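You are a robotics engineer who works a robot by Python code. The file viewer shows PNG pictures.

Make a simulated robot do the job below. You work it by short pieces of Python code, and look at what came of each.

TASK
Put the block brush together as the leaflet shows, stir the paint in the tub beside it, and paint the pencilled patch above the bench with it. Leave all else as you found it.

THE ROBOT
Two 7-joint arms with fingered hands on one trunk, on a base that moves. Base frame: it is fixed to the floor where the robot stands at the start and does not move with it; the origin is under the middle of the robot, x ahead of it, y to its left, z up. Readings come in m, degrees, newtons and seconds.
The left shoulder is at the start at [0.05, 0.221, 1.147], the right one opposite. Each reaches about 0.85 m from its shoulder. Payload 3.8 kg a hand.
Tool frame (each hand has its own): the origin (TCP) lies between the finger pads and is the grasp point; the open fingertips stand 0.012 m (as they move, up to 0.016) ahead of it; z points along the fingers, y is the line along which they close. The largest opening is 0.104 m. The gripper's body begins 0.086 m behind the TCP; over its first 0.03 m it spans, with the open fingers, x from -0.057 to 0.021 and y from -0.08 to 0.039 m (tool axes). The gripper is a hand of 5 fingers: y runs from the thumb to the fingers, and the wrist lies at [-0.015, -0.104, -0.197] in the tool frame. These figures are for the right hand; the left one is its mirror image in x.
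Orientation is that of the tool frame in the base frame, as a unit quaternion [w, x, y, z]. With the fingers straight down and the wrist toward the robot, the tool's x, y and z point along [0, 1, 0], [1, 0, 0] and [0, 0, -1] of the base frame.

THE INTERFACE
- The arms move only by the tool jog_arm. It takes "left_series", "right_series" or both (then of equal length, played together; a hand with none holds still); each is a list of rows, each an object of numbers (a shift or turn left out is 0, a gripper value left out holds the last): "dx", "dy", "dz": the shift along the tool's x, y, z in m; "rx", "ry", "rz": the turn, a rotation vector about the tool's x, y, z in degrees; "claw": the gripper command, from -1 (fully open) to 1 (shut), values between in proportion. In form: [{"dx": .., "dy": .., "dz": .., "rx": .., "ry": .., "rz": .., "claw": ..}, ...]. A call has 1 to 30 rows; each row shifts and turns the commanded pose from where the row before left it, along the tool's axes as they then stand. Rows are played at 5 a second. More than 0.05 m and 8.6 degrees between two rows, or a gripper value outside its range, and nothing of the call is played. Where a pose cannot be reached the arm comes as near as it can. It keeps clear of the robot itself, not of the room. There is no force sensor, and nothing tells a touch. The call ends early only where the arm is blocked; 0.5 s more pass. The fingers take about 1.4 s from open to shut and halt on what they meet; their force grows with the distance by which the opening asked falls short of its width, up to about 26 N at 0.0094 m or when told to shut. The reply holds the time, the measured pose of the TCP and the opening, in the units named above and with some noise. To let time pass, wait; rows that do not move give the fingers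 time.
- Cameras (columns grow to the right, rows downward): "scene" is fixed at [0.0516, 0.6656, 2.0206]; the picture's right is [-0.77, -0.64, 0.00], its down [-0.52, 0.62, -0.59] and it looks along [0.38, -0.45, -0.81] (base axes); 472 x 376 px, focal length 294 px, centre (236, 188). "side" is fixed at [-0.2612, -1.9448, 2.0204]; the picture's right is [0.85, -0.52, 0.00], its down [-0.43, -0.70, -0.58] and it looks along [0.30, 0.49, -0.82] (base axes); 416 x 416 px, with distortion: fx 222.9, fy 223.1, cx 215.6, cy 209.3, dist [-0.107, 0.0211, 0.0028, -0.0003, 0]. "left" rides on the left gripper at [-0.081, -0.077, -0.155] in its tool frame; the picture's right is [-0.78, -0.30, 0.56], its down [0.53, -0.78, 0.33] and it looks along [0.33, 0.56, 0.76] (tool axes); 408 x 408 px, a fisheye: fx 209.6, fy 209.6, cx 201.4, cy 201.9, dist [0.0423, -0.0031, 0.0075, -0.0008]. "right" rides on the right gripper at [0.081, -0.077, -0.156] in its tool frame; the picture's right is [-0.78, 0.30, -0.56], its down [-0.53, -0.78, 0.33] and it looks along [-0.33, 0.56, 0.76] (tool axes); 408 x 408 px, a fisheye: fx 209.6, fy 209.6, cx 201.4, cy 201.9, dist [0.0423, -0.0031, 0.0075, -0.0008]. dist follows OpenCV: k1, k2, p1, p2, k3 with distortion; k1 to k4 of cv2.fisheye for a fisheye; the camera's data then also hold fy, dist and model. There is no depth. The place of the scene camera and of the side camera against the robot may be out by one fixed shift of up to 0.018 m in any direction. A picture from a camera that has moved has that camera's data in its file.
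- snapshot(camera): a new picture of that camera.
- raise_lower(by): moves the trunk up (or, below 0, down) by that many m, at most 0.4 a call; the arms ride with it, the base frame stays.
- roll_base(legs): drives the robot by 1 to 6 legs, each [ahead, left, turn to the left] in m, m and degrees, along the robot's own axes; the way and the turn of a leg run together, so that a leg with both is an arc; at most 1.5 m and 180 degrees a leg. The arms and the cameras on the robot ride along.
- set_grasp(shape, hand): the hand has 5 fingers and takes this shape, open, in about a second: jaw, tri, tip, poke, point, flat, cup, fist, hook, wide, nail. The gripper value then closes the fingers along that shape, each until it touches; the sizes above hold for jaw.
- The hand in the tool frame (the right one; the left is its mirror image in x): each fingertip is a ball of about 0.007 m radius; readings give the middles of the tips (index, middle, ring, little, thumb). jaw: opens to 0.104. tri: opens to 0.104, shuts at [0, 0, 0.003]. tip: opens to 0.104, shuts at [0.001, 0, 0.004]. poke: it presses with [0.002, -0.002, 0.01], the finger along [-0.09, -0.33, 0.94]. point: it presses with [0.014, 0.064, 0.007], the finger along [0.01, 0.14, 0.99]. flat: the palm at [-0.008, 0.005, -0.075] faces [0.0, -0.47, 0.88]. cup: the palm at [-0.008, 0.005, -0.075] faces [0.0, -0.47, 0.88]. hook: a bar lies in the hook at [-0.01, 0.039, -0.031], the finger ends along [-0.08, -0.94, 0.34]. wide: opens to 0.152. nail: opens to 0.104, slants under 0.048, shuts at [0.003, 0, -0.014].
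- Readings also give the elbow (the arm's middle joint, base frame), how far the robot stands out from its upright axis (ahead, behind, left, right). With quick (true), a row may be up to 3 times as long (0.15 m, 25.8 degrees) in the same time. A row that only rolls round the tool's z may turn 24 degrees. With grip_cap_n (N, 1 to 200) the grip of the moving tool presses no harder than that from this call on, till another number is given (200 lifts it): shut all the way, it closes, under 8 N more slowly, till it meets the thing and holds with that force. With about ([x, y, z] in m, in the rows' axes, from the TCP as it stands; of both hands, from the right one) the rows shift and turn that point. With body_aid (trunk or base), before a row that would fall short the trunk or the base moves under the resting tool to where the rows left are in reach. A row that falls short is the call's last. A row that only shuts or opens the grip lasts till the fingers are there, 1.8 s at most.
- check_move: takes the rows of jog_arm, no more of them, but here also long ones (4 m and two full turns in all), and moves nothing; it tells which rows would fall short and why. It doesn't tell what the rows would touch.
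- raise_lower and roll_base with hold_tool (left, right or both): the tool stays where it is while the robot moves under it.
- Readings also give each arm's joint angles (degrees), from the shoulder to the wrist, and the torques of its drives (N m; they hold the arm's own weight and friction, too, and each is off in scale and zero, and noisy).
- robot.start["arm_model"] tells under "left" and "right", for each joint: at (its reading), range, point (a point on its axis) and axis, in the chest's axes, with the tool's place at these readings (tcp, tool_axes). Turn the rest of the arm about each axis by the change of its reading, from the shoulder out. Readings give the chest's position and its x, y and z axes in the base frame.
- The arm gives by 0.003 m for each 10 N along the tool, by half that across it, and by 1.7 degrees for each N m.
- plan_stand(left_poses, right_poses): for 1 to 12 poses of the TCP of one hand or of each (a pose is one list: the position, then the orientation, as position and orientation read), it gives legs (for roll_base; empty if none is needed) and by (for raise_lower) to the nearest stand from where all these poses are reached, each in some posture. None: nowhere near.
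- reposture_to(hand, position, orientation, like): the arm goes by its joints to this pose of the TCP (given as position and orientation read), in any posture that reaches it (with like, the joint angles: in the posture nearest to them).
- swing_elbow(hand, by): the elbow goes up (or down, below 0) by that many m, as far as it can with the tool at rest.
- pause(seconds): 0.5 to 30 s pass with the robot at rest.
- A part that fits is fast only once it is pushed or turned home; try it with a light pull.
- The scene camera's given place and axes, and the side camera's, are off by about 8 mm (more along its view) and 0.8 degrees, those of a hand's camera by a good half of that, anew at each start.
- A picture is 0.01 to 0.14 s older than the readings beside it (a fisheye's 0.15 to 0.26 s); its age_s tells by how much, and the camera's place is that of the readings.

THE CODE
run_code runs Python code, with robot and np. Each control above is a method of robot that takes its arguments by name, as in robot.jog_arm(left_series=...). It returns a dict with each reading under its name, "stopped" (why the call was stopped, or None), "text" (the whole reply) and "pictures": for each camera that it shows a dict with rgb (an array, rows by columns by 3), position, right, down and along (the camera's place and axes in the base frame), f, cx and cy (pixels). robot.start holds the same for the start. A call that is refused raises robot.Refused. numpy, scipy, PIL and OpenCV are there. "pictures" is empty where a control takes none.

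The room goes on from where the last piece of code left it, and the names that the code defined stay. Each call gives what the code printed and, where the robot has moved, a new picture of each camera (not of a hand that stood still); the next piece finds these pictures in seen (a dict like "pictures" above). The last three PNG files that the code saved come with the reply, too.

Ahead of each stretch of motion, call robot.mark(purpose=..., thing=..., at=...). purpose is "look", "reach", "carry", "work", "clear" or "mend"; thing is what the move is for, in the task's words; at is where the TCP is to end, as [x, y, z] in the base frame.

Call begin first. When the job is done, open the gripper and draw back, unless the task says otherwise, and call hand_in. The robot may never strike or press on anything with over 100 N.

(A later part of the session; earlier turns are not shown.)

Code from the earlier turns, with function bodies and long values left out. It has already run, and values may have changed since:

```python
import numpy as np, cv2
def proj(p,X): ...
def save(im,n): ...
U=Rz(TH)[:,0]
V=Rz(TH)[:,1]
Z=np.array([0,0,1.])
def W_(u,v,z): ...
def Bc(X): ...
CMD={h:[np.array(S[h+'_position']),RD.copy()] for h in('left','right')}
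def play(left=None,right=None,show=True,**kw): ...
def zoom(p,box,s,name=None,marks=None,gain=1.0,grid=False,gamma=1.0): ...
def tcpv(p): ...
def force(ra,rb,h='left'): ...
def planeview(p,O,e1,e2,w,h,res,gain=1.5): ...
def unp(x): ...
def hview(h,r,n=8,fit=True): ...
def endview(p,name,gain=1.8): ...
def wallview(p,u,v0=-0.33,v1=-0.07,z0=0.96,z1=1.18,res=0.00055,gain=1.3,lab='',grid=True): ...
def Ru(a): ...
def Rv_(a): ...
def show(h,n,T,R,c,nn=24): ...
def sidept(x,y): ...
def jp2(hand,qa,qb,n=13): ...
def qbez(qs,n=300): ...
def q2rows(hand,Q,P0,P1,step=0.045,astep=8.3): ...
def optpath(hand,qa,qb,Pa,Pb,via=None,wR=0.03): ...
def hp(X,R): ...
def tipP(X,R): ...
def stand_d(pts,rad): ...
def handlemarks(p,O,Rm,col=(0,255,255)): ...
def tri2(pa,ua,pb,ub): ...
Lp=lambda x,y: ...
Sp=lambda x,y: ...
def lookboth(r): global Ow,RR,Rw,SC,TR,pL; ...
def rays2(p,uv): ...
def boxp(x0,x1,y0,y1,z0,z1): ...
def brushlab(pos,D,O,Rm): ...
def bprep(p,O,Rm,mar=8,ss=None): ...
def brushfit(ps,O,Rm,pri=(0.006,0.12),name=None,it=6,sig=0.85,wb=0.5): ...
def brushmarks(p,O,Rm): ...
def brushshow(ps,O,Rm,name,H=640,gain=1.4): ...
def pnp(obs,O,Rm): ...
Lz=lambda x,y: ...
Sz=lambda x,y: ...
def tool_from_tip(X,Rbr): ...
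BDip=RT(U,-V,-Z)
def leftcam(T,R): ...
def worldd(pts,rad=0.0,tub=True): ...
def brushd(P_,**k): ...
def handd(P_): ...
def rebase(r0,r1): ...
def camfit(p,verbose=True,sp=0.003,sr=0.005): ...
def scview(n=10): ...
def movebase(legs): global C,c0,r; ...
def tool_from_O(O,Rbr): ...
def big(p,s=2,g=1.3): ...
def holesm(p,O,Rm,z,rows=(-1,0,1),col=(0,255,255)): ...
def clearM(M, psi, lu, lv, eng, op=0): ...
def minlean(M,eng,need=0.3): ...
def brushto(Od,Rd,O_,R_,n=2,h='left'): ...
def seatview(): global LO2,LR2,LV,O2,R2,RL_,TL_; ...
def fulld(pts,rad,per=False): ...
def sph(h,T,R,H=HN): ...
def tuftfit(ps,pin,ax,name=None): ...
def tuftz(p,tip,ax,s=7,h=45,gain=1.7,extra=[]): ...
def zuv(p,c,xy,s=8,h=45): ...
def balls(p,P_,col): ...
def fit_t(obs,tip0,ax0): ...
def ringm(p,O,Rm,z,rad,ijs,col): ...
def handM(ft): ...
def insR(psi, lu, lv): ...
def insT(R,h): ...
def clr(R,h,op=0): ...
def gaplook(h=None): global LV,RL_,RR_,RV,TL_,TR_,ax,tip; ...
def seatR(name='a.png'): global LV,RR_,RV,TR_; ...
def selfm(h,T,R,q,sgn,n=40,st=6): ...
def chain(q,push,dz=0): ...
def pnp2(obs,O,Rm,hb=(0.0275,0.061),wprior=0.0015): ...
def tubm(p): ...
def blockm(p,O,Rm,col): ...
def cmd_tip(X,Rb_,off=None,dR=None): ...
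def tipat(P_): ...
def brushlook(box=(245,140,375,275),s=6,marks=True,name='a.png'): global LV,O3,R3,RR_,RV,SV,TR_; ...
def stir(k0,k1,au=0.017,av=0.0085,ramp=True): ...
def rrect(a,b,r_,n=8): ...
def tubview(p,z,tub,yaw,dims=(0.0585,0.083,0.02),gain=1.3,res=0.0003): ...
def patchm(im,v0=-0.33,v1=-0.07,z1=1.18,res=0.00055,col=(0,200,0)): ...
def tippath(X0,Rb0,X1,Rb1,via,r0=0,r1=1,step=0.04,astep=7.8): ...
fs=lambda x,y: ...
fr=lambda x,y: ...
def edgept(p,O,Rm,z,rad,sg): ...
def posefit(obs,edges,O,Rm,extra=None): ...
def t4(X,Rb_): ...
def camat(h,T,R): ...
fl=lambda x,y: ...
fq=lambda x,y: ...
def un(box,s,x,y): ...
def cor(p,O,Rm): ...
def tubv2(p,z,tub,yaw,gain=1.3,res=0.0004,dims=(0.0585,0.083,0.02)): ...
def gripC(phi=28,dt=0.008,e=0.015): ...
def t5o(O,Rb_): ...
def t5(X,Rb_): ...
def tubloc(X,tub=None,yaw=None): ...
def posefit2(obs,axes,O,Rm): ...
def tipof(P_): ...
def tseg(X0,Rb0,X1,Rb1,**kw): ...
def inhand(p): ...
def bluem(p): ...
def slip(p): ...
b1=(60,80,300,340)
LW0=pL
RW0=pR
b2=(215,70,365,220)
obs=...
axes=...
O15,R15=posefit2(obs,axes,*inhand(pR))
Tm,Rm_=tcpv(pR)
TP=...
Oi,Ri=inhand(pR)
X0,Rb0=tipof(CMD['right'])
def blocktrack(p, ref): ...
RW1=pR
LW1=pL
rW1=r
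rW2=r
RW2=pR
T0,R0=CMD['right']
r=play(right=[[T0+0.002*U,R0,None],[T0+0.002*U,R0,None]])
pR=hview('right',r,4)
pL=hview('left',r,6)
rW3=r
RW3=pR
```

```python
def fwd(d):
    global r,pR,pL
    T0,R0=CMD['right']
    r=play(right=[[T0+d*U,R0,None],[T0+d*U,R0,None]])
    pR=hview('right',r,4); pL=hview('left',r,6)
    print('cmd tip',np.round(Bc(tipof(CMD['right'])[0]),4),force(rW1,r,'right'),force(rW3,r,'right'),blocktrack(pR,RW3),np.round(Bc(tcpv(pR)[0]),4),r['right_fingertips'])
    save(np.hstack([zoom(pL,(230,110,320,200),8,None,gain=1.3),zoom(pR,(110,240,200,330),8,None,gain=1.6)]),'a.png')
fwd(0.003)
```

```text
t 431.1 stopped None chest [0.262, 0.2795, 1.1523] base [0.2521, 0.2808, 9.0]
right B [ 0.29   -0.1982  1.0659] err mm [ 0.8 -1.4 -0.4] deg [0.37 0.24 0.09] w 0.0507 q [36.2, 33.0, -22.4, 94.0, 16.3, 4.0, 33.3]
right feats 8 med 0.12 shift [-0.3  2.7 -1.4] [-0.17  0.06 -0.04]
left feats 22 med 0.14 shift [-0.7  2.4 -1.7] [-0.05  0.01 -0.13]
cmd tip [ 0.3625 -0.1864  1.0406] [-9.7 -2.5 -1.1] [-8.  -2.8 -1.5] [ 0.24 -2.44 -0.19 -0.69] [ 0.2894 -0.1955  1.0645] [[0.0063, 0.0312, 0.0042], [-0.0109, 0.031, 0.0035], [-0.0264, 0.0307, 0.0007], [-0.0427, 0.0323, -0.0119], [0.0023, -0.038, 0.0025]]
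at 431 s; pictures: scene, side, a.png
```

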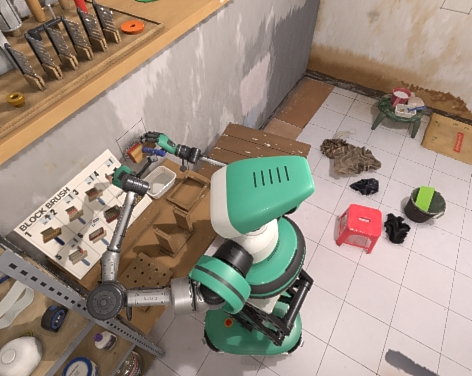

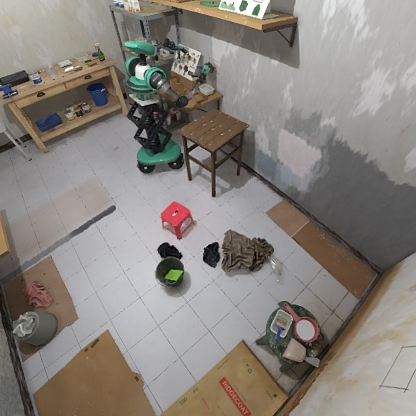

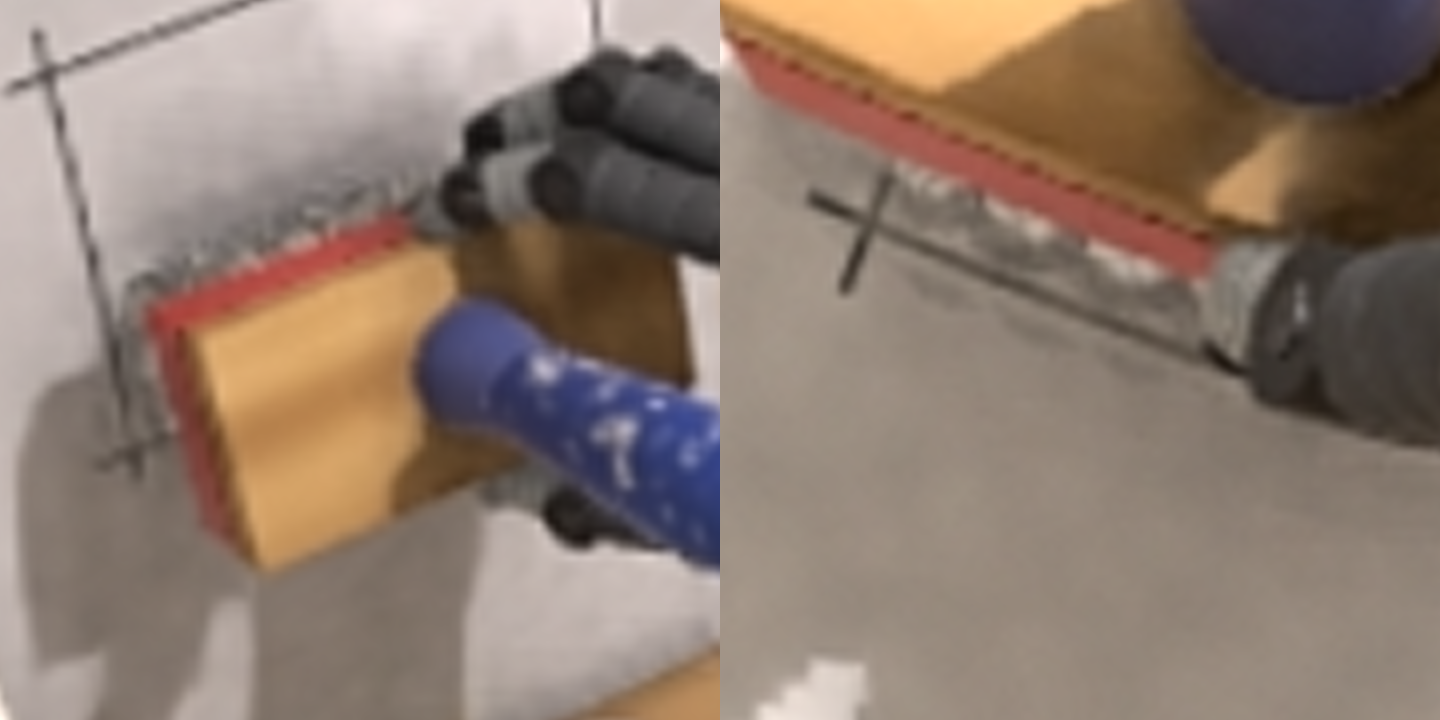

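```python
pR=hview('right',r,8); pL=hview('left',r,10)
def wv(p,res=0.0003,g=1.0): return planeview(p,W_(0.364,-0.09,1.16),-V,-Z,0.23,0.19,res,gain=g).copy()
def pm(im,res=0.0003,col=(0,200,0)):
    im=im.copy()
    for v in(-0.1245,-0.284):
        for z in(1.0095,1.1295): cv2.circle(im,(int(round((-0.09-v)/res)),int(round((1.16-z)/res))),3,col,1)
    return im
save(np.vstack([np.hstack([pm(wv(RW3,g=1.7)),pm(wv(pR,g=1.7))]),np.hstack([pm(wv(LW1,g=1.3)),pm(wv(pL,g=1.3))])]),'a.png')
print(blocktrack(pR,RW3))
```

```text
right feats 8 med 0.12 shift [-0.3  2.7 -1.4] [-0.17  0.06 -0.04]
left feats 22 med 0.13 shift [-0.7  2.4 -1.7] [-0.05  0.01 -0.13]
[ 0.26 -2.43 -0.18 -0.68]
at 431 s; pictures: a.png
```

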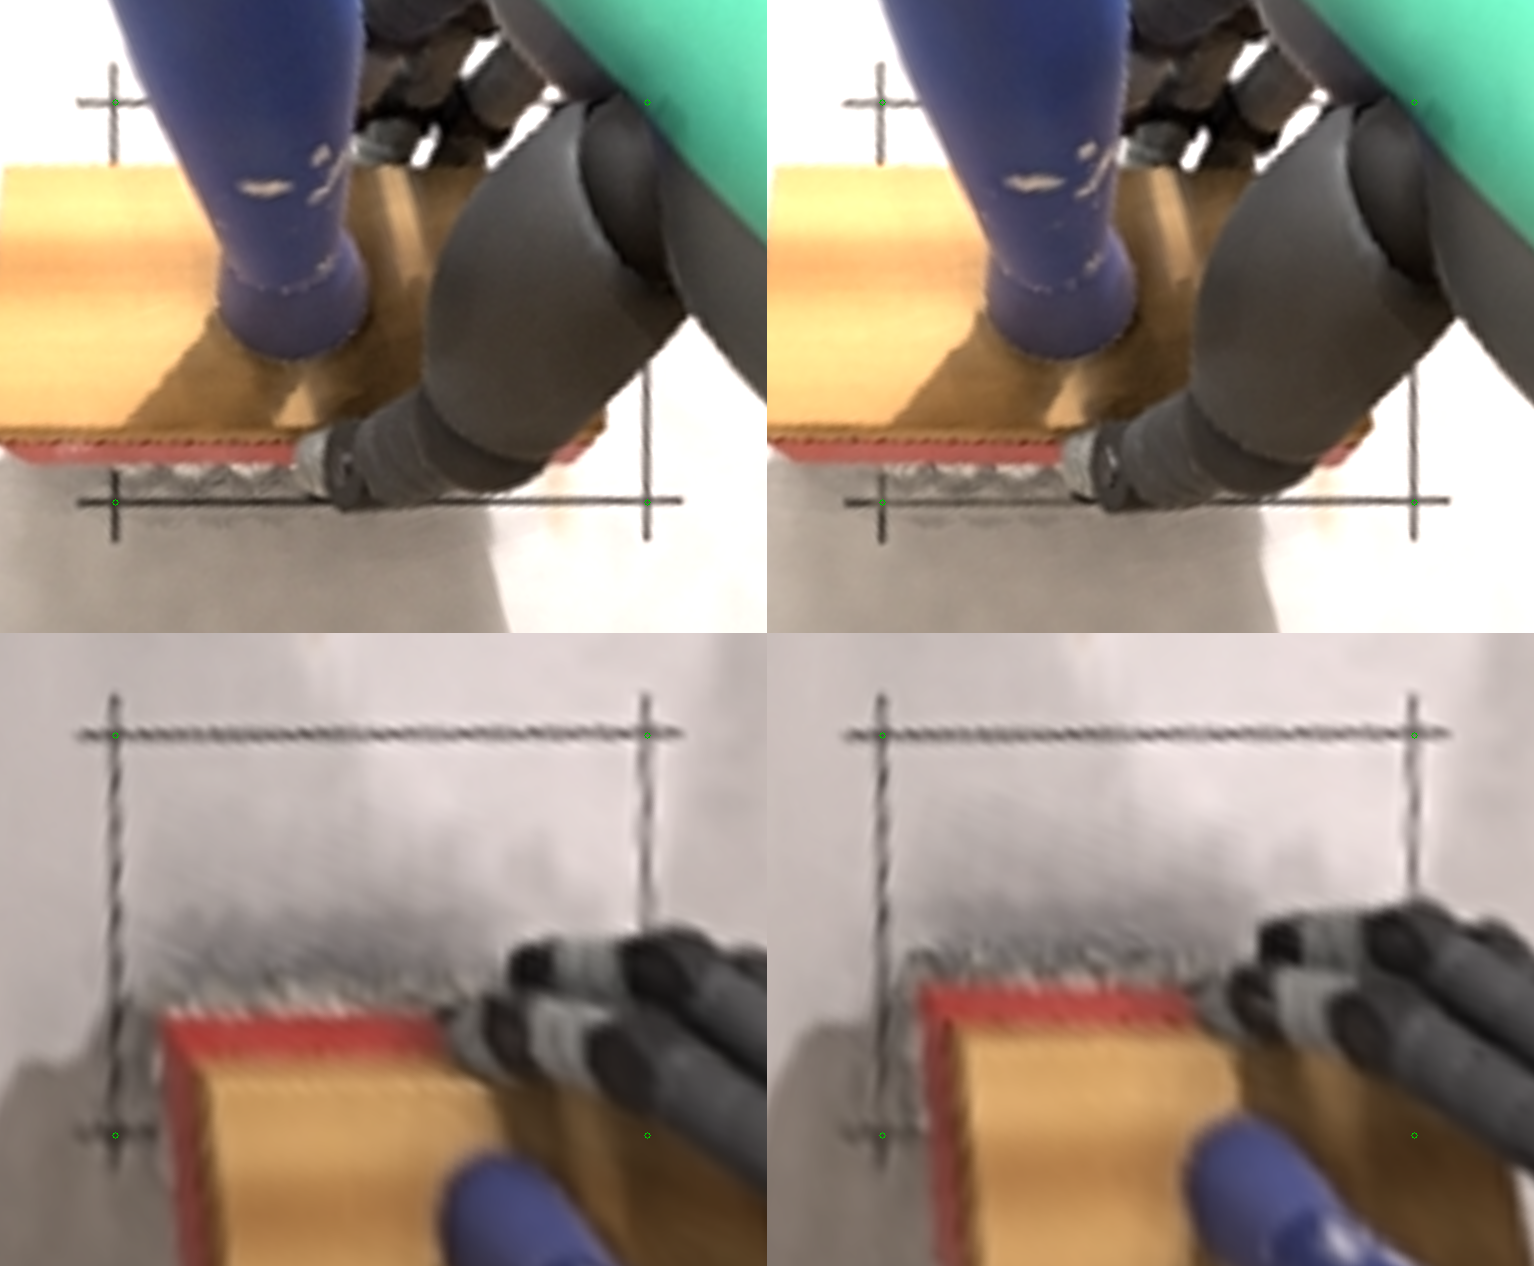

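```python
X0,Rb0=tipof(CMD['right'])
Xe=W_(0.3622,-0.1864,1.098)
pl=tseg(X0,Rb0,Xe,Rb0,n=6)
robot.mark(purpose='work',thing='pencilled patch',at=[float(x) for x in pl[-1][0]])
r0=r
r=play(right=pl+[[pl[-1][0],pl[-1][1],None]])
pR=hview('right',r,6); pL=hview('left',r,8); pS=scview(6)
print(force(r0,r,'right'),blocktrack(pR,RW3),r['right_fingertips'])
save(np.hstack([pm(wv(pR,g=1.5)),pm(wv(pL,g=1.25))]),'a.png')
```

```text
t 432.9 stopped None chest [0.2623, 0.2795, 1.1523] base [0.2521, 0.2808, 9.0]
right B [ 0.29   -0.1965  1.1228] err mm [ 1.   0.4 -0.9] deg [ 0.2   0.49 -0.08] w 0.0513 q [42.0, 35.7, -23.1, 97.6, 18.8, -3.5, 35.5]
right few feats 5
left feats 19 med 0.07 shift [-1.8  2.2 -1.5] [-0.04 -0.04 -0.12]
[ 2.7  3.1 -0.3] [ 2.25 -4.31 -0.61 -0.79] [[0.006, 0.0301, 0.0037], [-0.0109, 0.031, 0.0035], [-0.0268, 0.0297, 0.0007], [-0.0427, 0.0323, -0.0119], [0.0021, -0.039, 0.0025]]
at 433 s; pictures: scene, right, side, a.png
```

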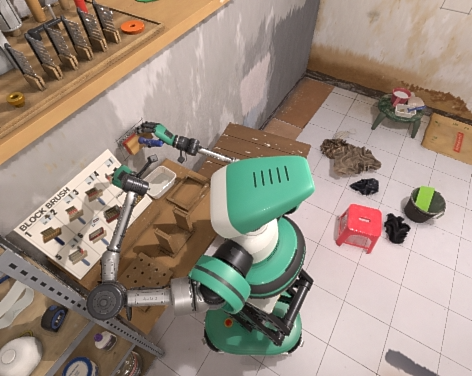

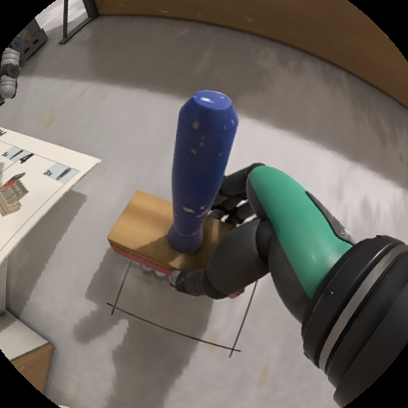

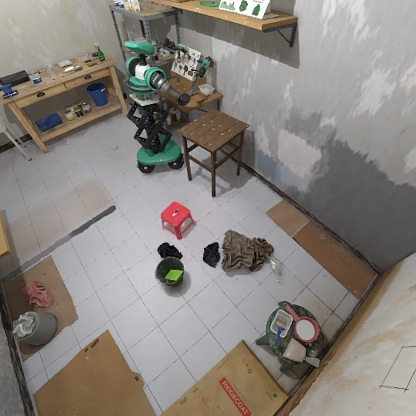

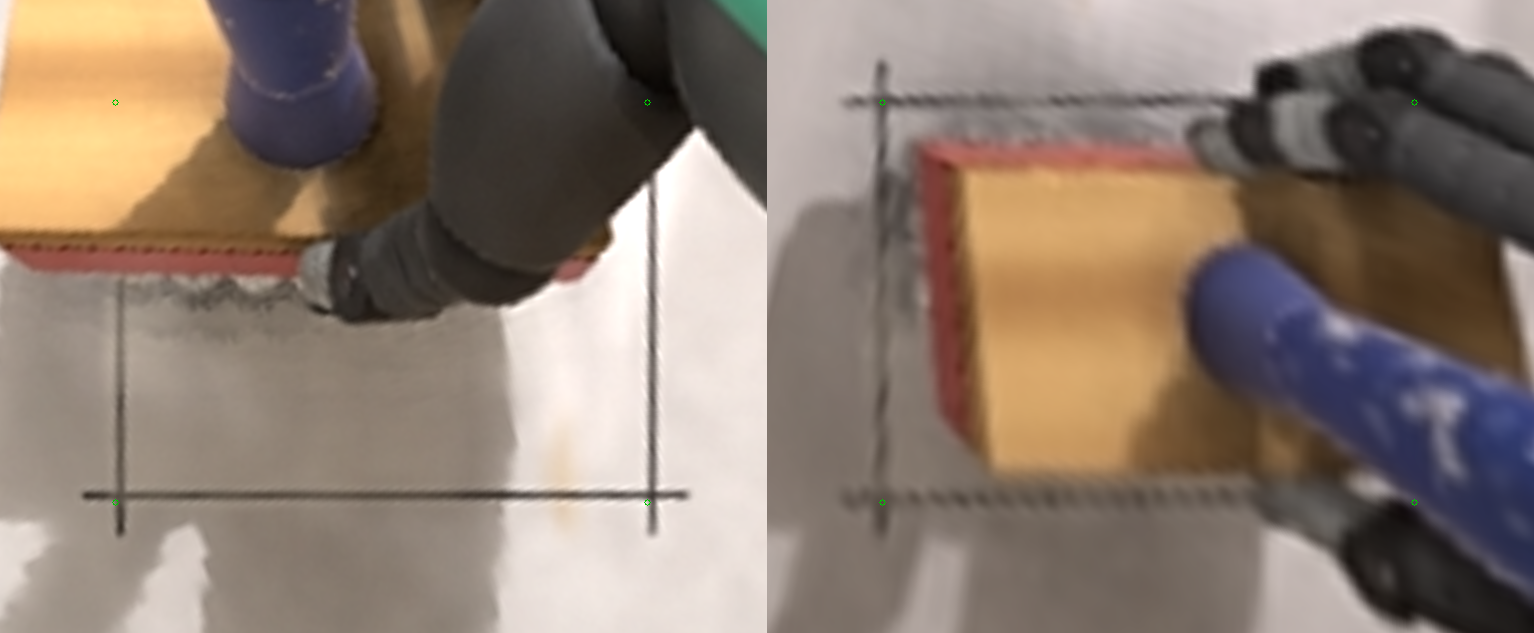

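```python
pR=hview('right',r,16)
def wvf(p,res=0.0003):
    nu,nv=int(0.23/res),int(0.19/res); jj,ii=np.meshgrid(np.arange(nu),np.arange(nv))
    X=W_(0.364,-0.09,1.16)+(jj.reshape(-1,1)+0.5)*res*(-V)+(ii.reshape(-1,1)+0.5)*res*(-Z)
    uv=proj(p,X).reshape(nv,nu,2).astype(np.float32); return cv2.remap(p['fl'].astype(np.float32),uv[...,0],uv[...,1],cv2.INTER_CUBIC)
def st(a,lo,hi): return np.clip((a-lo)/(hi-lo)*255,0,255).astype(np.uint8)
a=wvf(pR); print(a[400,300],a[470,300],a[560,300],a[400,560])
ch=(a[...,1]-0.5*(a[...,0]+a[...,2]))/a.sum(2)*300
save(np.hstack([pm(st(a,80,125)),np.dstack([st(cv2.GaussianBlur(ch,(0,0),3),-4,4)]*3)]),'a.png')
save(big(pR,2,1.3),'b.png')
```

```text
right few feats 5
[99.2816 89.5752 80.8774] [104.0919  94.5357  85.2415] [93.8623 85.0332 77.082 ] [179.3253 170.5102 165.3994]
at 433 s; pictures: a.png, b.png
```

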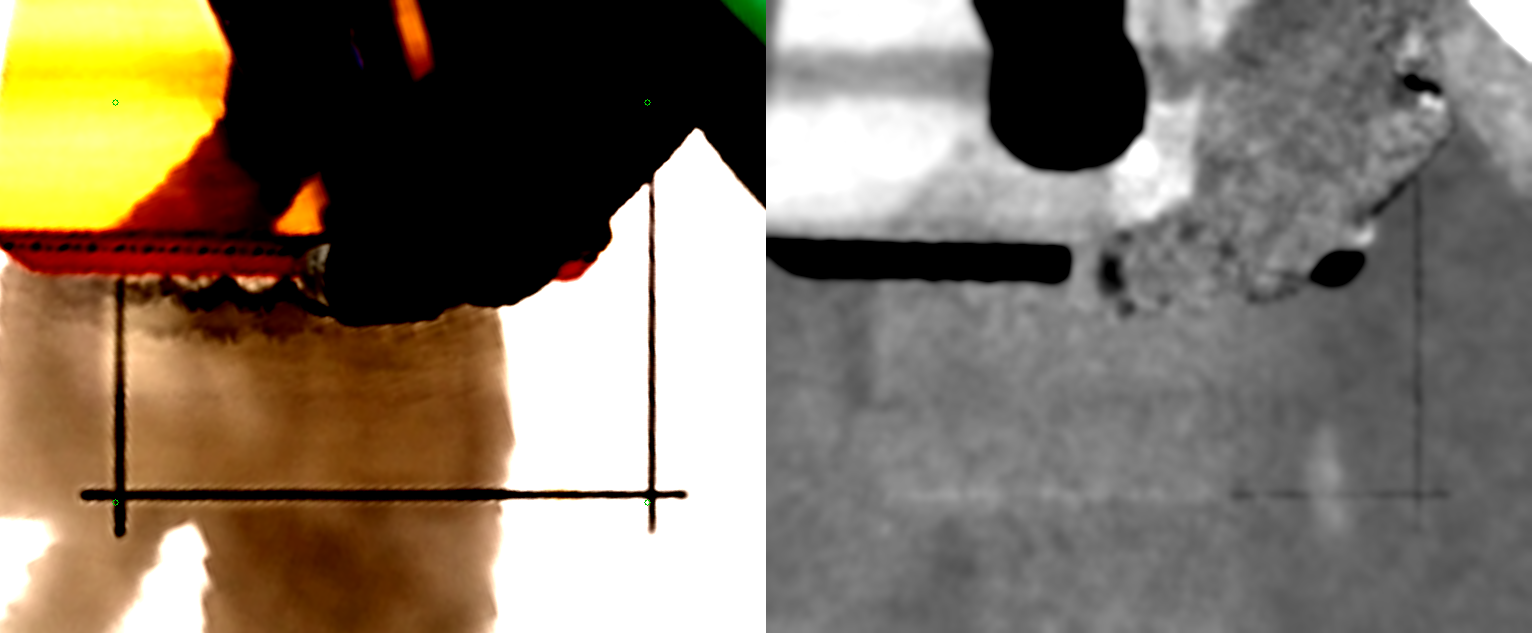

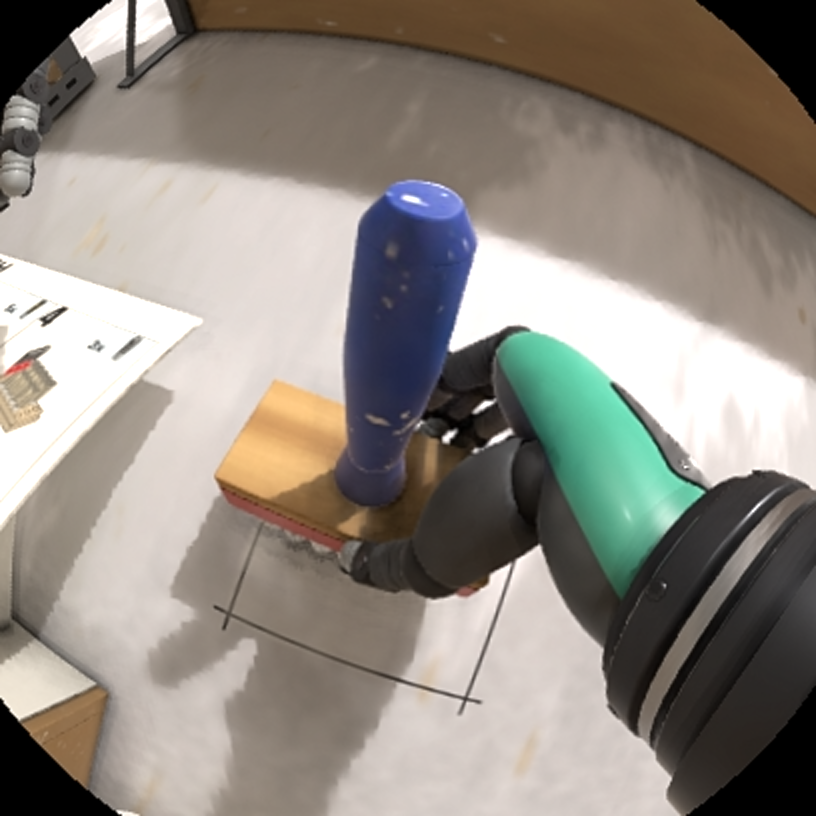

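```python
def rat(c): c=np.array(c); return np.round([c.mean(),c[1]/c[0],c[2]/c[0]],3)
g=a.mean(2)
print('line contrast',[(x,round(float(g[485:505,x:x+15].mean(1).min()/np.r_[g[470:480,x:x+15].ravel(),g[512:522,x:x+15].ravel()].mean()),2)) for x in range(90,680,40)])
for y in range(345,600,20): print(y,round(1.16-y*0.0003,3),[rat(a[y:y+12,x:x+40].mean((0,1))).tolist() for x in(40,150,300,420,580)])
b=LW0['fl']; print('paint lit L',rat(b[240:248,275:290].mean((0,1))),'shade',rat(b[226:232,310:316].mean((0,1))),'wall',rat(b[140:150,270:290].mean((0,1))))
b=RW0['fl']; print('paint lit R',rat(b[285:295,140:160].mean((0,1))),'shade',rat(b[305:315,195:205].mean((0,1))),'wall',rat(b[100:120,260:280].mean((0,1))),rat(b[100:140,100:150].mean((0,1))))
```

```text
line contrast [(90, 0.41), (130, 0.59), (170, 0.57), (210, 0.62), (250, 0.58), (290, 0.62), (330, 0.64), (370, 0.59), (410, 0.59), (450, 0.49), (490, 0.35), (530, 0.42), (570, 0.38), (610, 0.37), (650, 0.47)]
345 1.056 [[100.56999969482422, 0.921999990940094, 0.8539999723434448], [106.30799865722656, 0.921999990940094, 0.843999981880188], [88.88999938964844, 0.9020000100135803, 0.8029999732971191], [91.56500244140625, 0.9049999713897705, 0.8119999766349792], [167.3560028076172, 0.9539999961853027, 0.9319999814033508]]
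365 1.05 [[98.19599914550781, 0.921999990940094, 0.8500000238418579], [107.33200073242188, 0.9210000038146973, 0.847000002861023], [90.68099975585938, 0.9049999713897705, 0.8050000071525574], [93.1500015258789, 0.9070000052452087, 0.8149999976158142], [167.61300659179688, 0.9549999833106995, 0.9340000152587891]]
385 1.044 [[97.83200073242188, 0.9210000038146973, 0.8479999899864197], [105.65299987792969, 0.9210000038146973, 0.8479999899864197], [91.2040023803711, 0.902999997138977, 0.8090000152587891], [91.63200378417969, 0.9049999713897705, 0.8180000185966492], [168.14300537109375, 0.9549999833106995, 0.9309999942779541]]
405 1.038 [[97.63800048828125, 0.9210000038146973, 0.8450000286102295], [101.37300109863281, 0.9169999957084656, 0.8389999866485596], [91.23300170898438, 0.9039999842643738, 0.8130000233650208], [91.86000061035156, 0.9070000052452087, 0.8190000057220459], [168.2570037841797, 0.953000009059906, 0.9290000200271606]]
425 1.032 [[98.41699981689453, 0.9240000247955322, 0.8479999899864197], [98.97699737548828, 0.9139999747276306, 0.8299999833106995], [92.9219970703125, 0.906000018119812, 0.8100000023841858], [92.35600280761719, 0.9039999842643738, 0.8169999718666077], [167.11399841308594, 0.953000009059906, 0.9269999861717224]]
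445 1.026 [[99.59400177001953, 0.9200000166893005, 0.847000002861023], [99.53900146484375, 0.9139999747276306, 0.8270000219345093], [93.09600067138672, 0.906000018119812, 0.8109999895095825], [93.21099853515625, 0.906000018119812, 0.8159999847412109], [165.4720001220703, 0.9539999961853027, 0.9269999861717224]]
465 1.02 [[100.9209976196289, 0.9190000295639038, 0.847000002861023], [99.38700103759766, 0.9160000085830688, 0.8289999961853027], [94.1780014038086, 0.9070000052452087, 0.8130000233650208], [93.12300109863281, 0.9070000052452087, 0.8190000057220459], [160.4320068359375, 0.953000009059906, 0.9229999780654907]]
485 1.014 [[102.90699768066406, 0.9229999780654907, 0.8519999980926514], [79.75700378417969, 0.9129999876022339, 0.8159999847412109], [78.0790023803711, 0.902999997138977, 0.8019999861717224], [72.6760025024414, 0.9010000228881836, 0.8009999990463257], [112.41500091552734, 0.9449999928474426, 0.9089999794960022]]
505 1.008 [[107.4749984741211, 0.9279999732971191, 0.8619999885559082], [96.86299896240234, 0.9210000038146973, 0.8420000076293945], [91.68000030517578, 0.9110000133514404, 0.824999988079071], [92.00800323486328, 0.9120000004768372, 0.8349999785423279], [157.4530029296875, 0.9520000219345093, 0.9210000038146973]]
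525 1.002 [[117.13700103759766, 0.9340000152587891, 0.8769999742507935], [116.19999694824219, 0.9340000152587891, 0.8809999823570251], [87.20899963378906, 0.9070000052452087, 0.8209999799728394], [95.91699981689453, 0.9210000038146973, 0.8510000109672546], [156.9219970703125, 0.9549999833106995, 0.9259999990463257]]
545 0.996 [[112.42900085449219, 0.9319999814033508, 0.8700000047683716], [132.66200256347656, 0.9440000057220459, 0.902999997138977], [85.01200103759766, 0.9049999713897705, 0.8190000057220459], [96.36199951171875, 0.9200000166893005, 0.8510000109672546], [158.95199584960938, 0.9580000042915344, 0.9319999814033508]]
565 0.99 [[107.86900329589844, 0.9269999861717224, 0.8610000014305115], [143.11099243164062, 0.9459999799728394, 0.9100000262260437], [85.69499969482422, 0.9089999794960022, 0.8230000138282776], [96.32599639892578, 0.9210000038146973, 0.8500000238418579], [162.60800170898438, 0.9580000042915344, 0.9330000281333923]]
585 0.984 [[105.66300201416016, 0.9259999990463257, 0.859000027179718], [146.0, 0.949999988079071, 0.9160000085830688], [87.48699951171875, 0.9079999923706055, 0.8230000138282776], [94.88400268554688, 0.9190000295639038, 0.8479999899864197], [163.406005859375, 0.9589999914169312, 0.9340000152587891]]
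paint lit L [170.      0.953   0.896] shade [121.348   0.933   0.855] wall [143.313   0.942   0.924]
paint lit R [191.634   0.972   0.918] shade [136.111   0.953   0.877] wall [167.094   0.959   0.937] [159.539   0.959   0.93 ]
at 433 s; pictures: none, as the robot has not moved
```

```python
def lineprof(p,which,step=0.005,half=0.0065):
    out=[]; t=np.linspace(-half,half,27); g=p['fl'].mean(2).astype(np.float32)
    ss=np.arange(-0.115,-0.2951,-step) if which in 'tb' else np.arange(1.0,1.1401,step)
    for s_ in ss:
        acc=[]
        for ds in np.linspace(-step/2,step/2,5):
            X=np.array([W_(0.364,s_+ds,{'t':1.1295,'b':1.0095}[which]+k) if which in 'tb' else W_(0.364,{'l':-0.1245,'r':-0.284}[which]+k,s_+ds) for k in t])
            uv=proj(p,X).astype(np.float32); acc.append(cv2.remap(g,uv[None,:,0],uv[None,:,1],cv2.INTER_LINEAR)[0])
        v=np.mean(acc,0); bg=np.linspace(v[:3].mean(),v[-3:].mean(),27); out.append((int(round(s_*1000)),round(float((1-v/bg).sum()*half*2/26*1000),1)))
    return out
print('b now',lineprof(pR,'b')); print('b ref',lineprof(RW0,'b')); print('l now',lineprof(pR,'l')); print('t L now',lineprof(pL,'t',half=0.008)); print('t L ref',lineprof(LW0,'t',half=0.008)); print('l L now',lineprof(pL,'l',half=0.008));print('l L ref',lineprof(LW0,'l',half=0.008))
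zoom(pR,(100,240,260,370),7,'a.png',gain=1.9)
```

```text
b now [(-115, 0.7), (-120, 1.3), (-125, 0.8), (-130, 0.9), (-135, 1.0), (-140, 1.0), (-145, 1.3), (-150, 1.2), (-155, 0.8), (-160, 0.8), (-165, 0.8), (-170, 0.9), (-175, 0.9), (-180, 0.8), (-185, 0.8), (-190, 0.8), (-195, 0.9), (-200, 1.0), (-205, 1.0), (-210, 1.0), (-215, 1.0), (-220, 1.1), (-225, 1.2), (-230, 1.4), (-235, 1.4), (-240, 1.5), (-245, 1.4), (-250, 1.4), (-255, 1.5), (-260, 1.5), (-265, 1.4), (-270, 1.3), (-275, 1.4), (-280, 1.3), (-285, 1.2), (-290, 1.2), (-295, 1.1)]
b ref [(-115, 1.0), (-120, 1.0), (-125, -0.1), (-130, -0.1), (-135, -0.1), (-140, 1.4), (-145, 1.3), (-150, -0.1), (-155, -0.5), (-160, -0.3), (-165, -0.1), (-170, 0.1), (-175, 0.2), (-180, -0.0), (-185, -0.0), (-190, 0.2), (-195, 1.2), (-200, 1.3), (-205, 1.3), (-210, 1.3), (-215, 1.2), (-220, 1.3), (-225, -0.5), (-230, -2.1), (-235, 1.3), (-240, 0.7), (-245, 0.4), (-250, 0.6), (-255, 0.7), (-260, 0.6), (-265, 0.6), (-270, 0.7), (-275, 0.8), (-280, 1.1), (-285, 1.4), (-290, 1.3), (-295, 0.5)]
l now [(1000, 0.7), (1005, 1.3), (1010, 0.8), (1015, 0.8), (1020, 0.9), (1025, 0.8), (1030, 0.9), (1035, 0.8), (1040, 0.8), (1045, 0.6), (1050, 0.4), (1055, 0.3), (1060, 0.4), (1065, 0.2), (1070, 0.1), (1075, 0.2), (1080, 0.1), (1085, -0.3), (1090, 0.1), (1095, -0.9), (1100, -0.4), (1105, -0.0), (1110, -0.1), (1115, 0.0), (1120, 0.0), (1125, 0.0), (1130, -0.0), (1135, -0.0), (1140, -0.0)]
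t L now [(-115, 0.9), (-120, 1.2), (-125, 1.3), (-130, 1.5), (-135, 1.6), (-140, 1.5), (-145, 1.1), (-150, 1.1), (-155, 1.3), (-160, 0.9), (-165, 0.7), (-170, 0.1), (-175, 0.7), (-180, 1.2), (-185, 0.9), (-190, 0.7), (-195, 1.1), (-200, 1.2), (-205, 1.0), (-210, 1.4), (-215, 0.7), (-220, -0.6), (-225, 0.1), (-230, 1.6), (-235, 2.4), (-240, -1.4), (-245, -3.0), (-250, -2.1), (-255, -1.7), (-260, -0.1), (-265, 2.1), (-270, -1.5), (-275, -3.7), (-280, 0.0), (-285, 2.0), (-290, 3.8), (-295, 4.1)]
t L ref [(-115, 1.0), (-120, 1.4), (-125, 1.4), (-130, 1.2), (-135, 1.4), (-140, 1.3), (-145, 1.2), (-150, 1.1), (-155, 1.3), (-160, 1.3), (-165, 1.2), (-170, 1.2), (-175, 1.2), (-180, 1.3), (-185, 1.4), (-190, 1.5), (-195, 1.4), (-200, 1.2), (-205, 1.3), (-210, 1.3), (-215, 1.4), (-220, 1.3), (-225, 1.3), (-230, 1.2), (-235, 1.3), (-240, 1.4), (-245, 1.2), (-250, 1.3), (-255, 1.4), (-260, 1.3), (-265, 1.2), (-270, 1.3), (-275, 1.3), (-280, 1.1), (-285, 1.4), (-290, 1.3), (-295, 0.4)]
l L now [(1000, 0.7), (1005, 1.3), (1010, 1.0), (1015, 0.7), (1020, 0.8), (1025, 0.9), (1030, 0.8), (1035, 0.8), (1040, 1.0), (1045, 0.7), (1050, 0.3), (1055, 0.3), (1060, 0.4), (1065, 0.2), (1070, -0.2), (1075, -0.3), (1080, -0.2), (1085, 0.6), (1090, 1.2), (1095, 1.1), (1100, 1.5), (1105, 2.2), (1110, 0.9), (1115, 0.2), (1120, 1.0), (1125, 1.3), (1130, 1.2), (1135, 1.3), (1140, 1.2)]
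l L ref [(1000, 0.6), (1005, 1.4), (1010, 1.8), (1015, 1.2), (1020, 1.1), (1025, 1.5), (1030, 1.3), (1035, 1.0), (1040, 1.3), (1045, 1.5), (1050, 1.1), (1055, 1.2), (1060, 1.5), (1065, 1.2), (1070, 1.1), (1075, 1.5), (1080, 1.2), (1085, 1.1), (1090, 1.3), (1095, 1.0), (1100, 1.2), (1105, 1.2), (1110, 1.1), (1115, 1.3), (1120, 1.2), (1125, 1.2), (1130, 1.0), (1135, 1.1), (1140, 1.0)]
at 433 s; pictures: a.png
```

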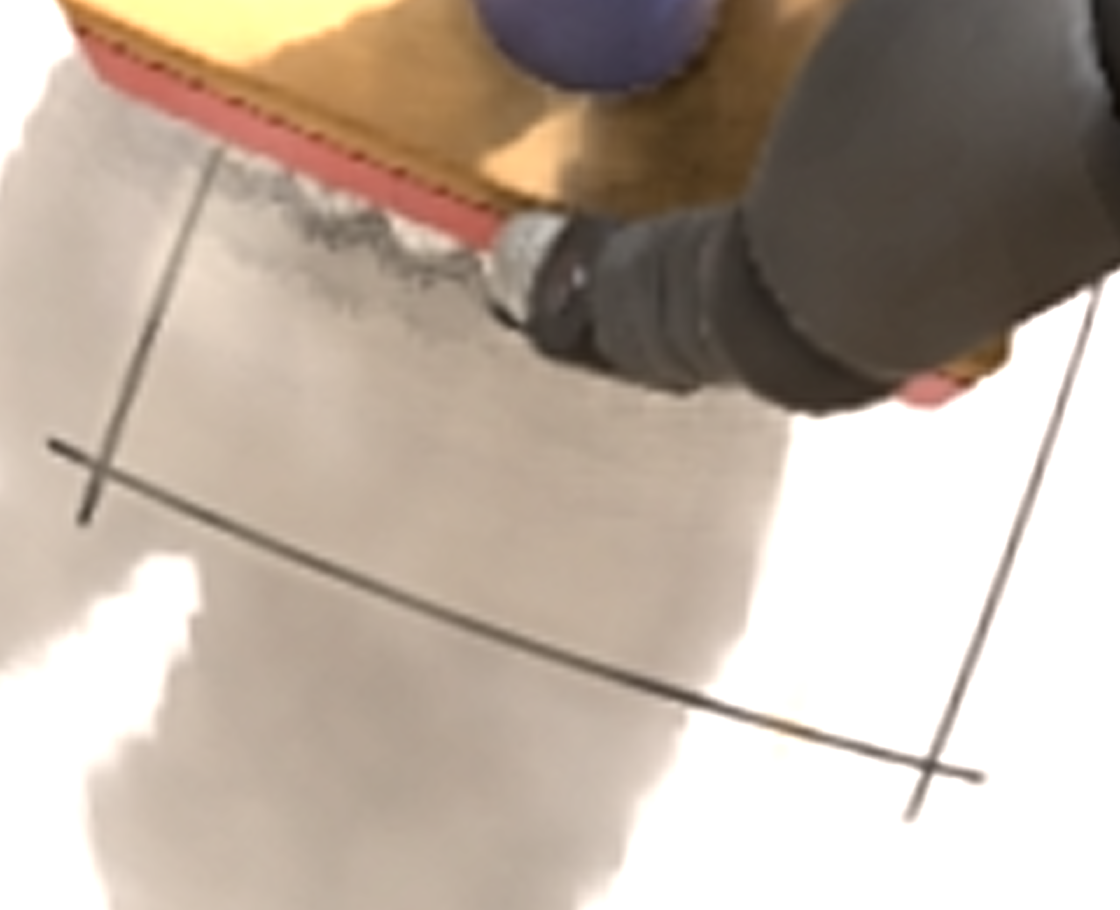

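```python
X0,Rb0=tipof(CMD['right'])
X1=W_(0.3622,-0.226,1.1005); X2=W_(0.3622,-0.226,1.0395)
pl=tseg(X0,Rb0,X1,Rb0,n=5,via=[W_(0.3622,-0.187,1.103)])+tseg(X1,Rb0,X2,Rb0,n=7)
robot.mark(purpose='work',thing='pencilled patch',at=[float(x) for x in pl[-1][0]])
r0=r
r=play(right=pl+[[pl[-1][0],pl[-1][1],None]])
pR=hview('right',r,8); pL=hview('left',r,10)
print(force(rW3,r,'right'),blocktrack(pR,RW3),r['right_fingertips'])
save(np.hstack([pm(wv(pR,g=1.4)),pm(wv(pL,g=1.25))]),'a.png')
```

```text
t 435.8 stopped None chest [0.2618, 0.2794, 1.1524] base [0.2521, 0.2808, 9.0]
right B [ 0.2881 -0.235   1.0656] err mm [-0.8  1.4  0.4] deg [ 0.33 -0.14 -0.19] w 0.0515 q [36.3, 39.2, -23.0, 92.5, 19.9, 8.0, 35.3]
right feats 6 med 0.09 shift [ 0.1  2.  -0.1] [-0.12 -0.01  0.04]
left feats 19 med 0.1 shift [-1.7  1.7 -2. ] [ 0.02 -0.05 -0.25]
[-1.4  2.   1.1] [0.14 0.29 0.5  0.99] [[0.0061, 0.0306, 0.0043], [-0.0107, 0.0308, 0.004], [-0.027, 0.0309, 0.0002], [-0.0427, 0.0323, -0.0119], [0.0002, -0.0393, 0.0032]]
at 436 s; pictures: scene, right, side, a.png
```

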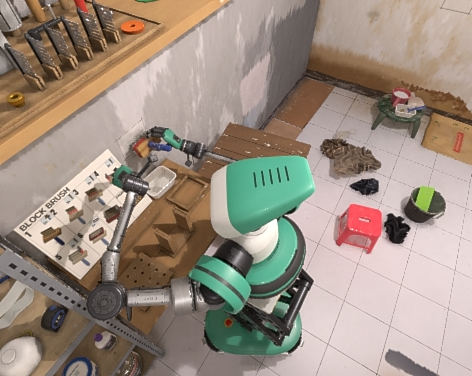

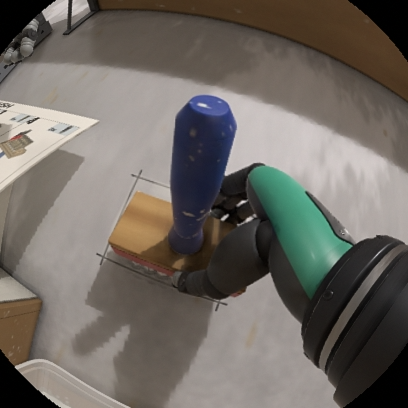

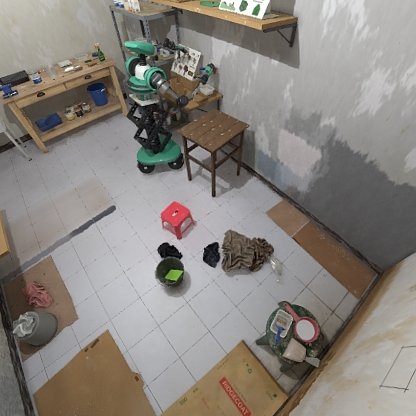

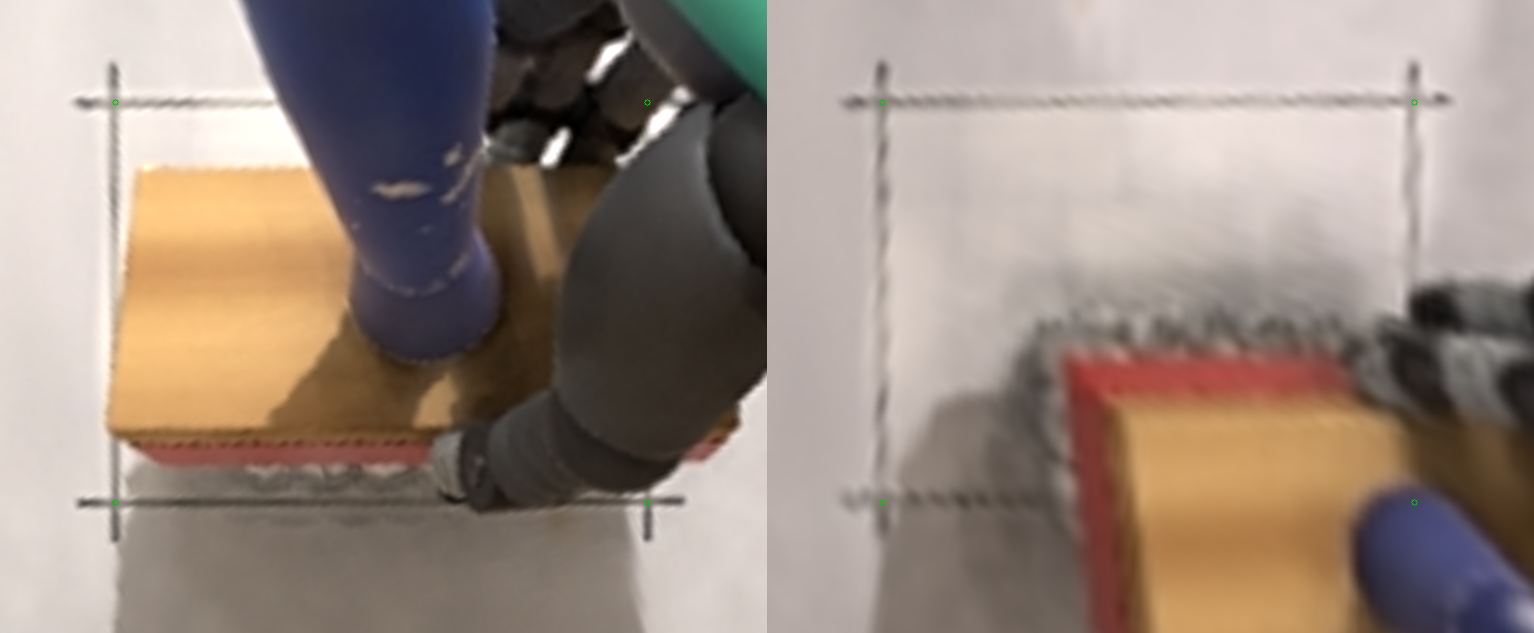

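```python
pL=hview('left',r,24)
def chrom(a,s=5): 
    a=cv2.GaussianBlur(a,(0,0),s); return (a[...,1]-a[...,2])/a.mean(2)*100
a1=wvf(pL); a0=wvf(LW0)
rt=cv2.GaussianBlur(a1.mean(2),(0,0),4)/cv2.GaussianBlur(a0.mean(2),(0,0),4)
g3=lambda x:np.dstack([x]*3)
save(np.hstack([pm(g3(st(chrom(a1)-chrom(a0),-2,6))),pm(g3(st(rt/np.median(rt[:40]),0.9,1.25)))]),'a.png')
print(lineprof(pL,'t',0.01,0.008)); print(lineprof(pL,'l',0.01,0.008)); print(lineprof(pL,'r',0.01,0.008)); print(lineprof(pR,'b',0.01))
```

```text
left feats 19 med 0.1 shift [-1.6  1.7 -2. ] [ 0.02 -0.04 -0.25]
[(-115, 0.8), (-125, 0.6), (-135, 0.7), (-145, 0.8), (-155, 0.5), (-165, 0.4), (-175, 0.3), (-185, 0.3), (-195, 0.4), (-205, 0.5), (-215, 0.5), (-225, 0.4), (-235, 0.5), (-245, 0.5), (-255, 0.7), (-265, 0.8), (-275, 0.7), (-285, 0.6), (-295, 0.5)]
[(1000, 0.7), (1010, -0.1), (1020, -0.2), (1030, 0.3), (1040, 0.6), (1050, 0.2), (1060, 0.2), (1070, 0.2), (1080, 0.3), (1090, 0.5), (1100, 0.7), (1110, 0.7), (1120, 0.7), (1130, 0.4), (1140, 0.8)]
[(1000, -0.3), (1010, -0.3), (1020, 1.3), (1030, 2.3), (1040, 2.4), (1050, 4.9), (1060, 2.2), (1070, 1.5), (1080, 0.2), (1090, 0.4), (1100, 0.5), (1110, 0.7), (1120, 0.5), (1130, 0.4), (1140, 0.7)]
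[(-115, 0.9), (-125, 0.3), (-135, 0.6), (-145, 0.9), (-155, 0.7), (-165, 0.4), (-175, 0.2), (-185, 0.5), (-195, -0.2), (-205, 0.4), (-215, 0.2), (-225, 1.1), (-235, 2.9), (-245, 2.5), (-255, 1.0), (-265, -1.2), (-275, -2.1), (-285, -1.8), (-295, 0.7)]
at 436 s; pictures: a.png
```

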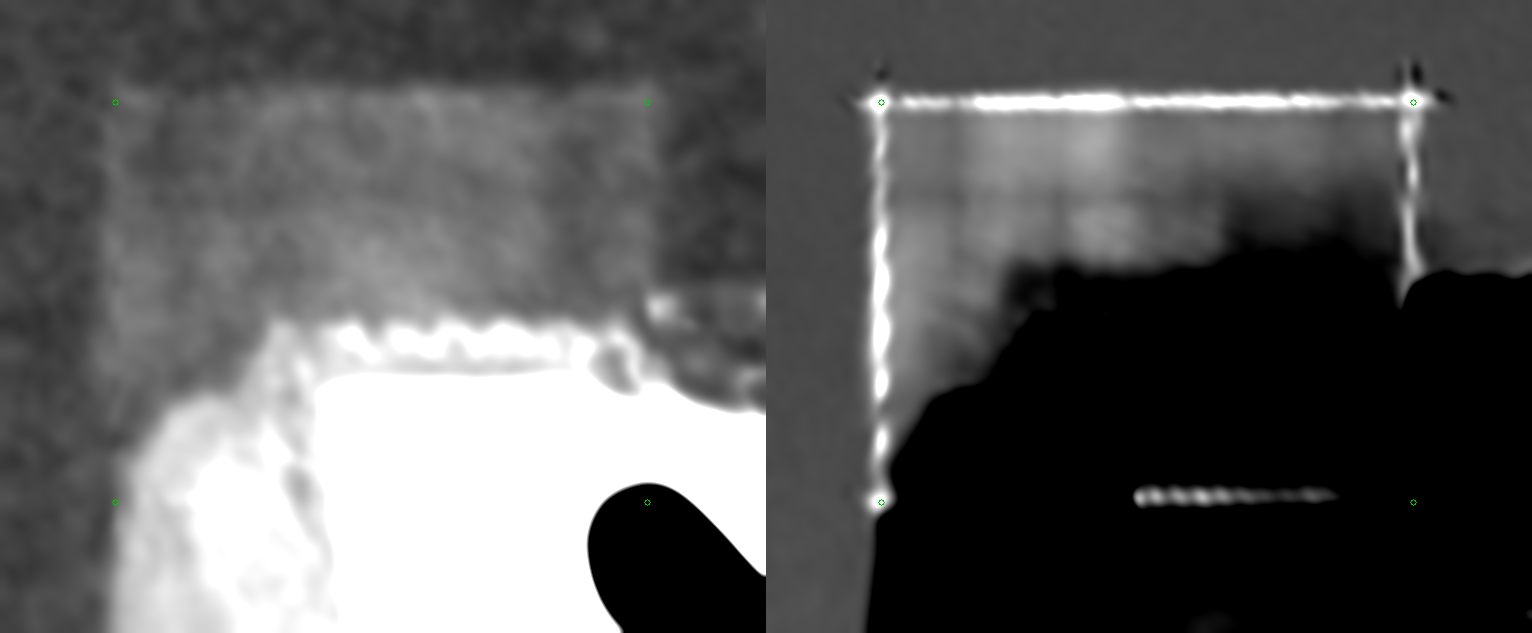

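```python
X0,Rb0=tipof(CMD['right'])
X1=W_(0.3622,-0.1864,1.0395)
pl=tseg(X0,Rb0,X1,Rb0,n=5)
robot.mark(purpose='work',thing='pencilled patch',at=[float(x) for x in pl[-1][0]])
r=play(right=pl)
Xa=W_(0.277,-0.183,0.885); Ra=Rv_(-18)@BDip
pl=tseg(X1,Rb0,W_(0.350,-0.1864,1.0395),Rb0,n=1)+tseg(W_(0.350,-0.1864,1.0395),Rb0,Xa,Ra,n=9,via=[W_(0.285,-0.185,1.0)])
robot.mark(purpose='carry',thing='block brush',at=[float(x) for x in pl[-1][0]])
r=play(right=pl+[[pl[-1][0],pl[-1][1],None]])
pR=hview('right',r,16); pL=hview('left',r,24)
print(blocktrack(pR,RW3),r['right_fingertips'])
def paintmap(p,ref):
    a1=wvf(p); a0=wvf(ref); rt=cv2.GaussianBlur(a1.mean(2),(0,0),4)/cv2.GaussianBlur(a0.mean(2),(0,0),4)
    return np.hstack([pm(np.clip(a1*1.25,0,255).astype(np.uint8)),pm(g3(st(chrom(a1)-chrom(a0),-2,6))),pm(g3(st(rt/np.median(rt[:40]),0.9,1.3)))])
im=np.vstack([paintmap(pL,LW0),paintmap(pR,RW0)]); save(cv2.resize(im,None,fx=0.8,fy=0.8,interpolation=cv2.INTER_AREA),'a.png')
for k in 'tblr': print(k,[x[1] for x in lineprof(pL,k,0.01,0.008)])
```

```text
t 437.3 stopped None chest [0.262, 0.2793, 1.1523] base [0.2521, 0.2808, 9.0]
right B [ 0.2886 -0.1979  1.0651] err mm [-0.3 -1.1 -0.1] deg [0.32 0.16 0.02] w 0.0515 q [36.0, 32.9, -22.5, 94.0, 17.7, 4.0, 31.7]
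t 439.9 stopped None chest [0.2624, 0.2796, 1.1522] base [0.2521, 0.2808, 9.0]
right B [ 0.2578 -0.1918  0.9592] err mm [ 1.9  0.5 -0.7] deg [ 0.35 -0.2   0.16] w 0.0512 q [49.0, 40.8, -32.5, 96.4, 48.5, -49.9, 37.1]
right few feats 4
left feats 23 med 0.12 shift [-1.   1.5 -2. ] [-0.09 -0.07 -0.17]
[-1.26 -0.8  -0.39  1.32] [[0.0061, 0.0306, 0.0043], [-0.0107, 0.0312, 0.0046], [-0.027, 0.0309, 0.0002], [-0.0427, 0.0323, -0.0119], [0.0009, -0.0375, 0.0022]]
t [0.8, 0.6, 0.7, 0.8, 0.5, 0.3, 0.3, 0.3, 0.4, 0.5, 0.5, 0.4, 0.5, 0.5, 0.7, 0.8, 0.7, 0.6, 0.5]
b [0.9, 1.3, 0.8, 1.0, 0.6, 0.4, 0.4, 0.3, 0.5, 0.5, 0.3, 0.2, 0.2, 0.3, 0.7, 0.9, 0.9, 1.1, 0.5]
l [0.6, 1.2, 0.7, 0.9, 0.7, 0.3, 0.1, 0.2, 0.3, 0.4, 0.7, 0.7, 0.7, 0.5, 0.8]
r [0.4, 0.8, 0.7, 0.7, 0.8, 0.5, 0.3, 0.4, 0.3, 0.3, 0.6, 0.5, 0.6, 0.4, 0.7]
at 440 s; pictures: scene, right, side, a.png
```

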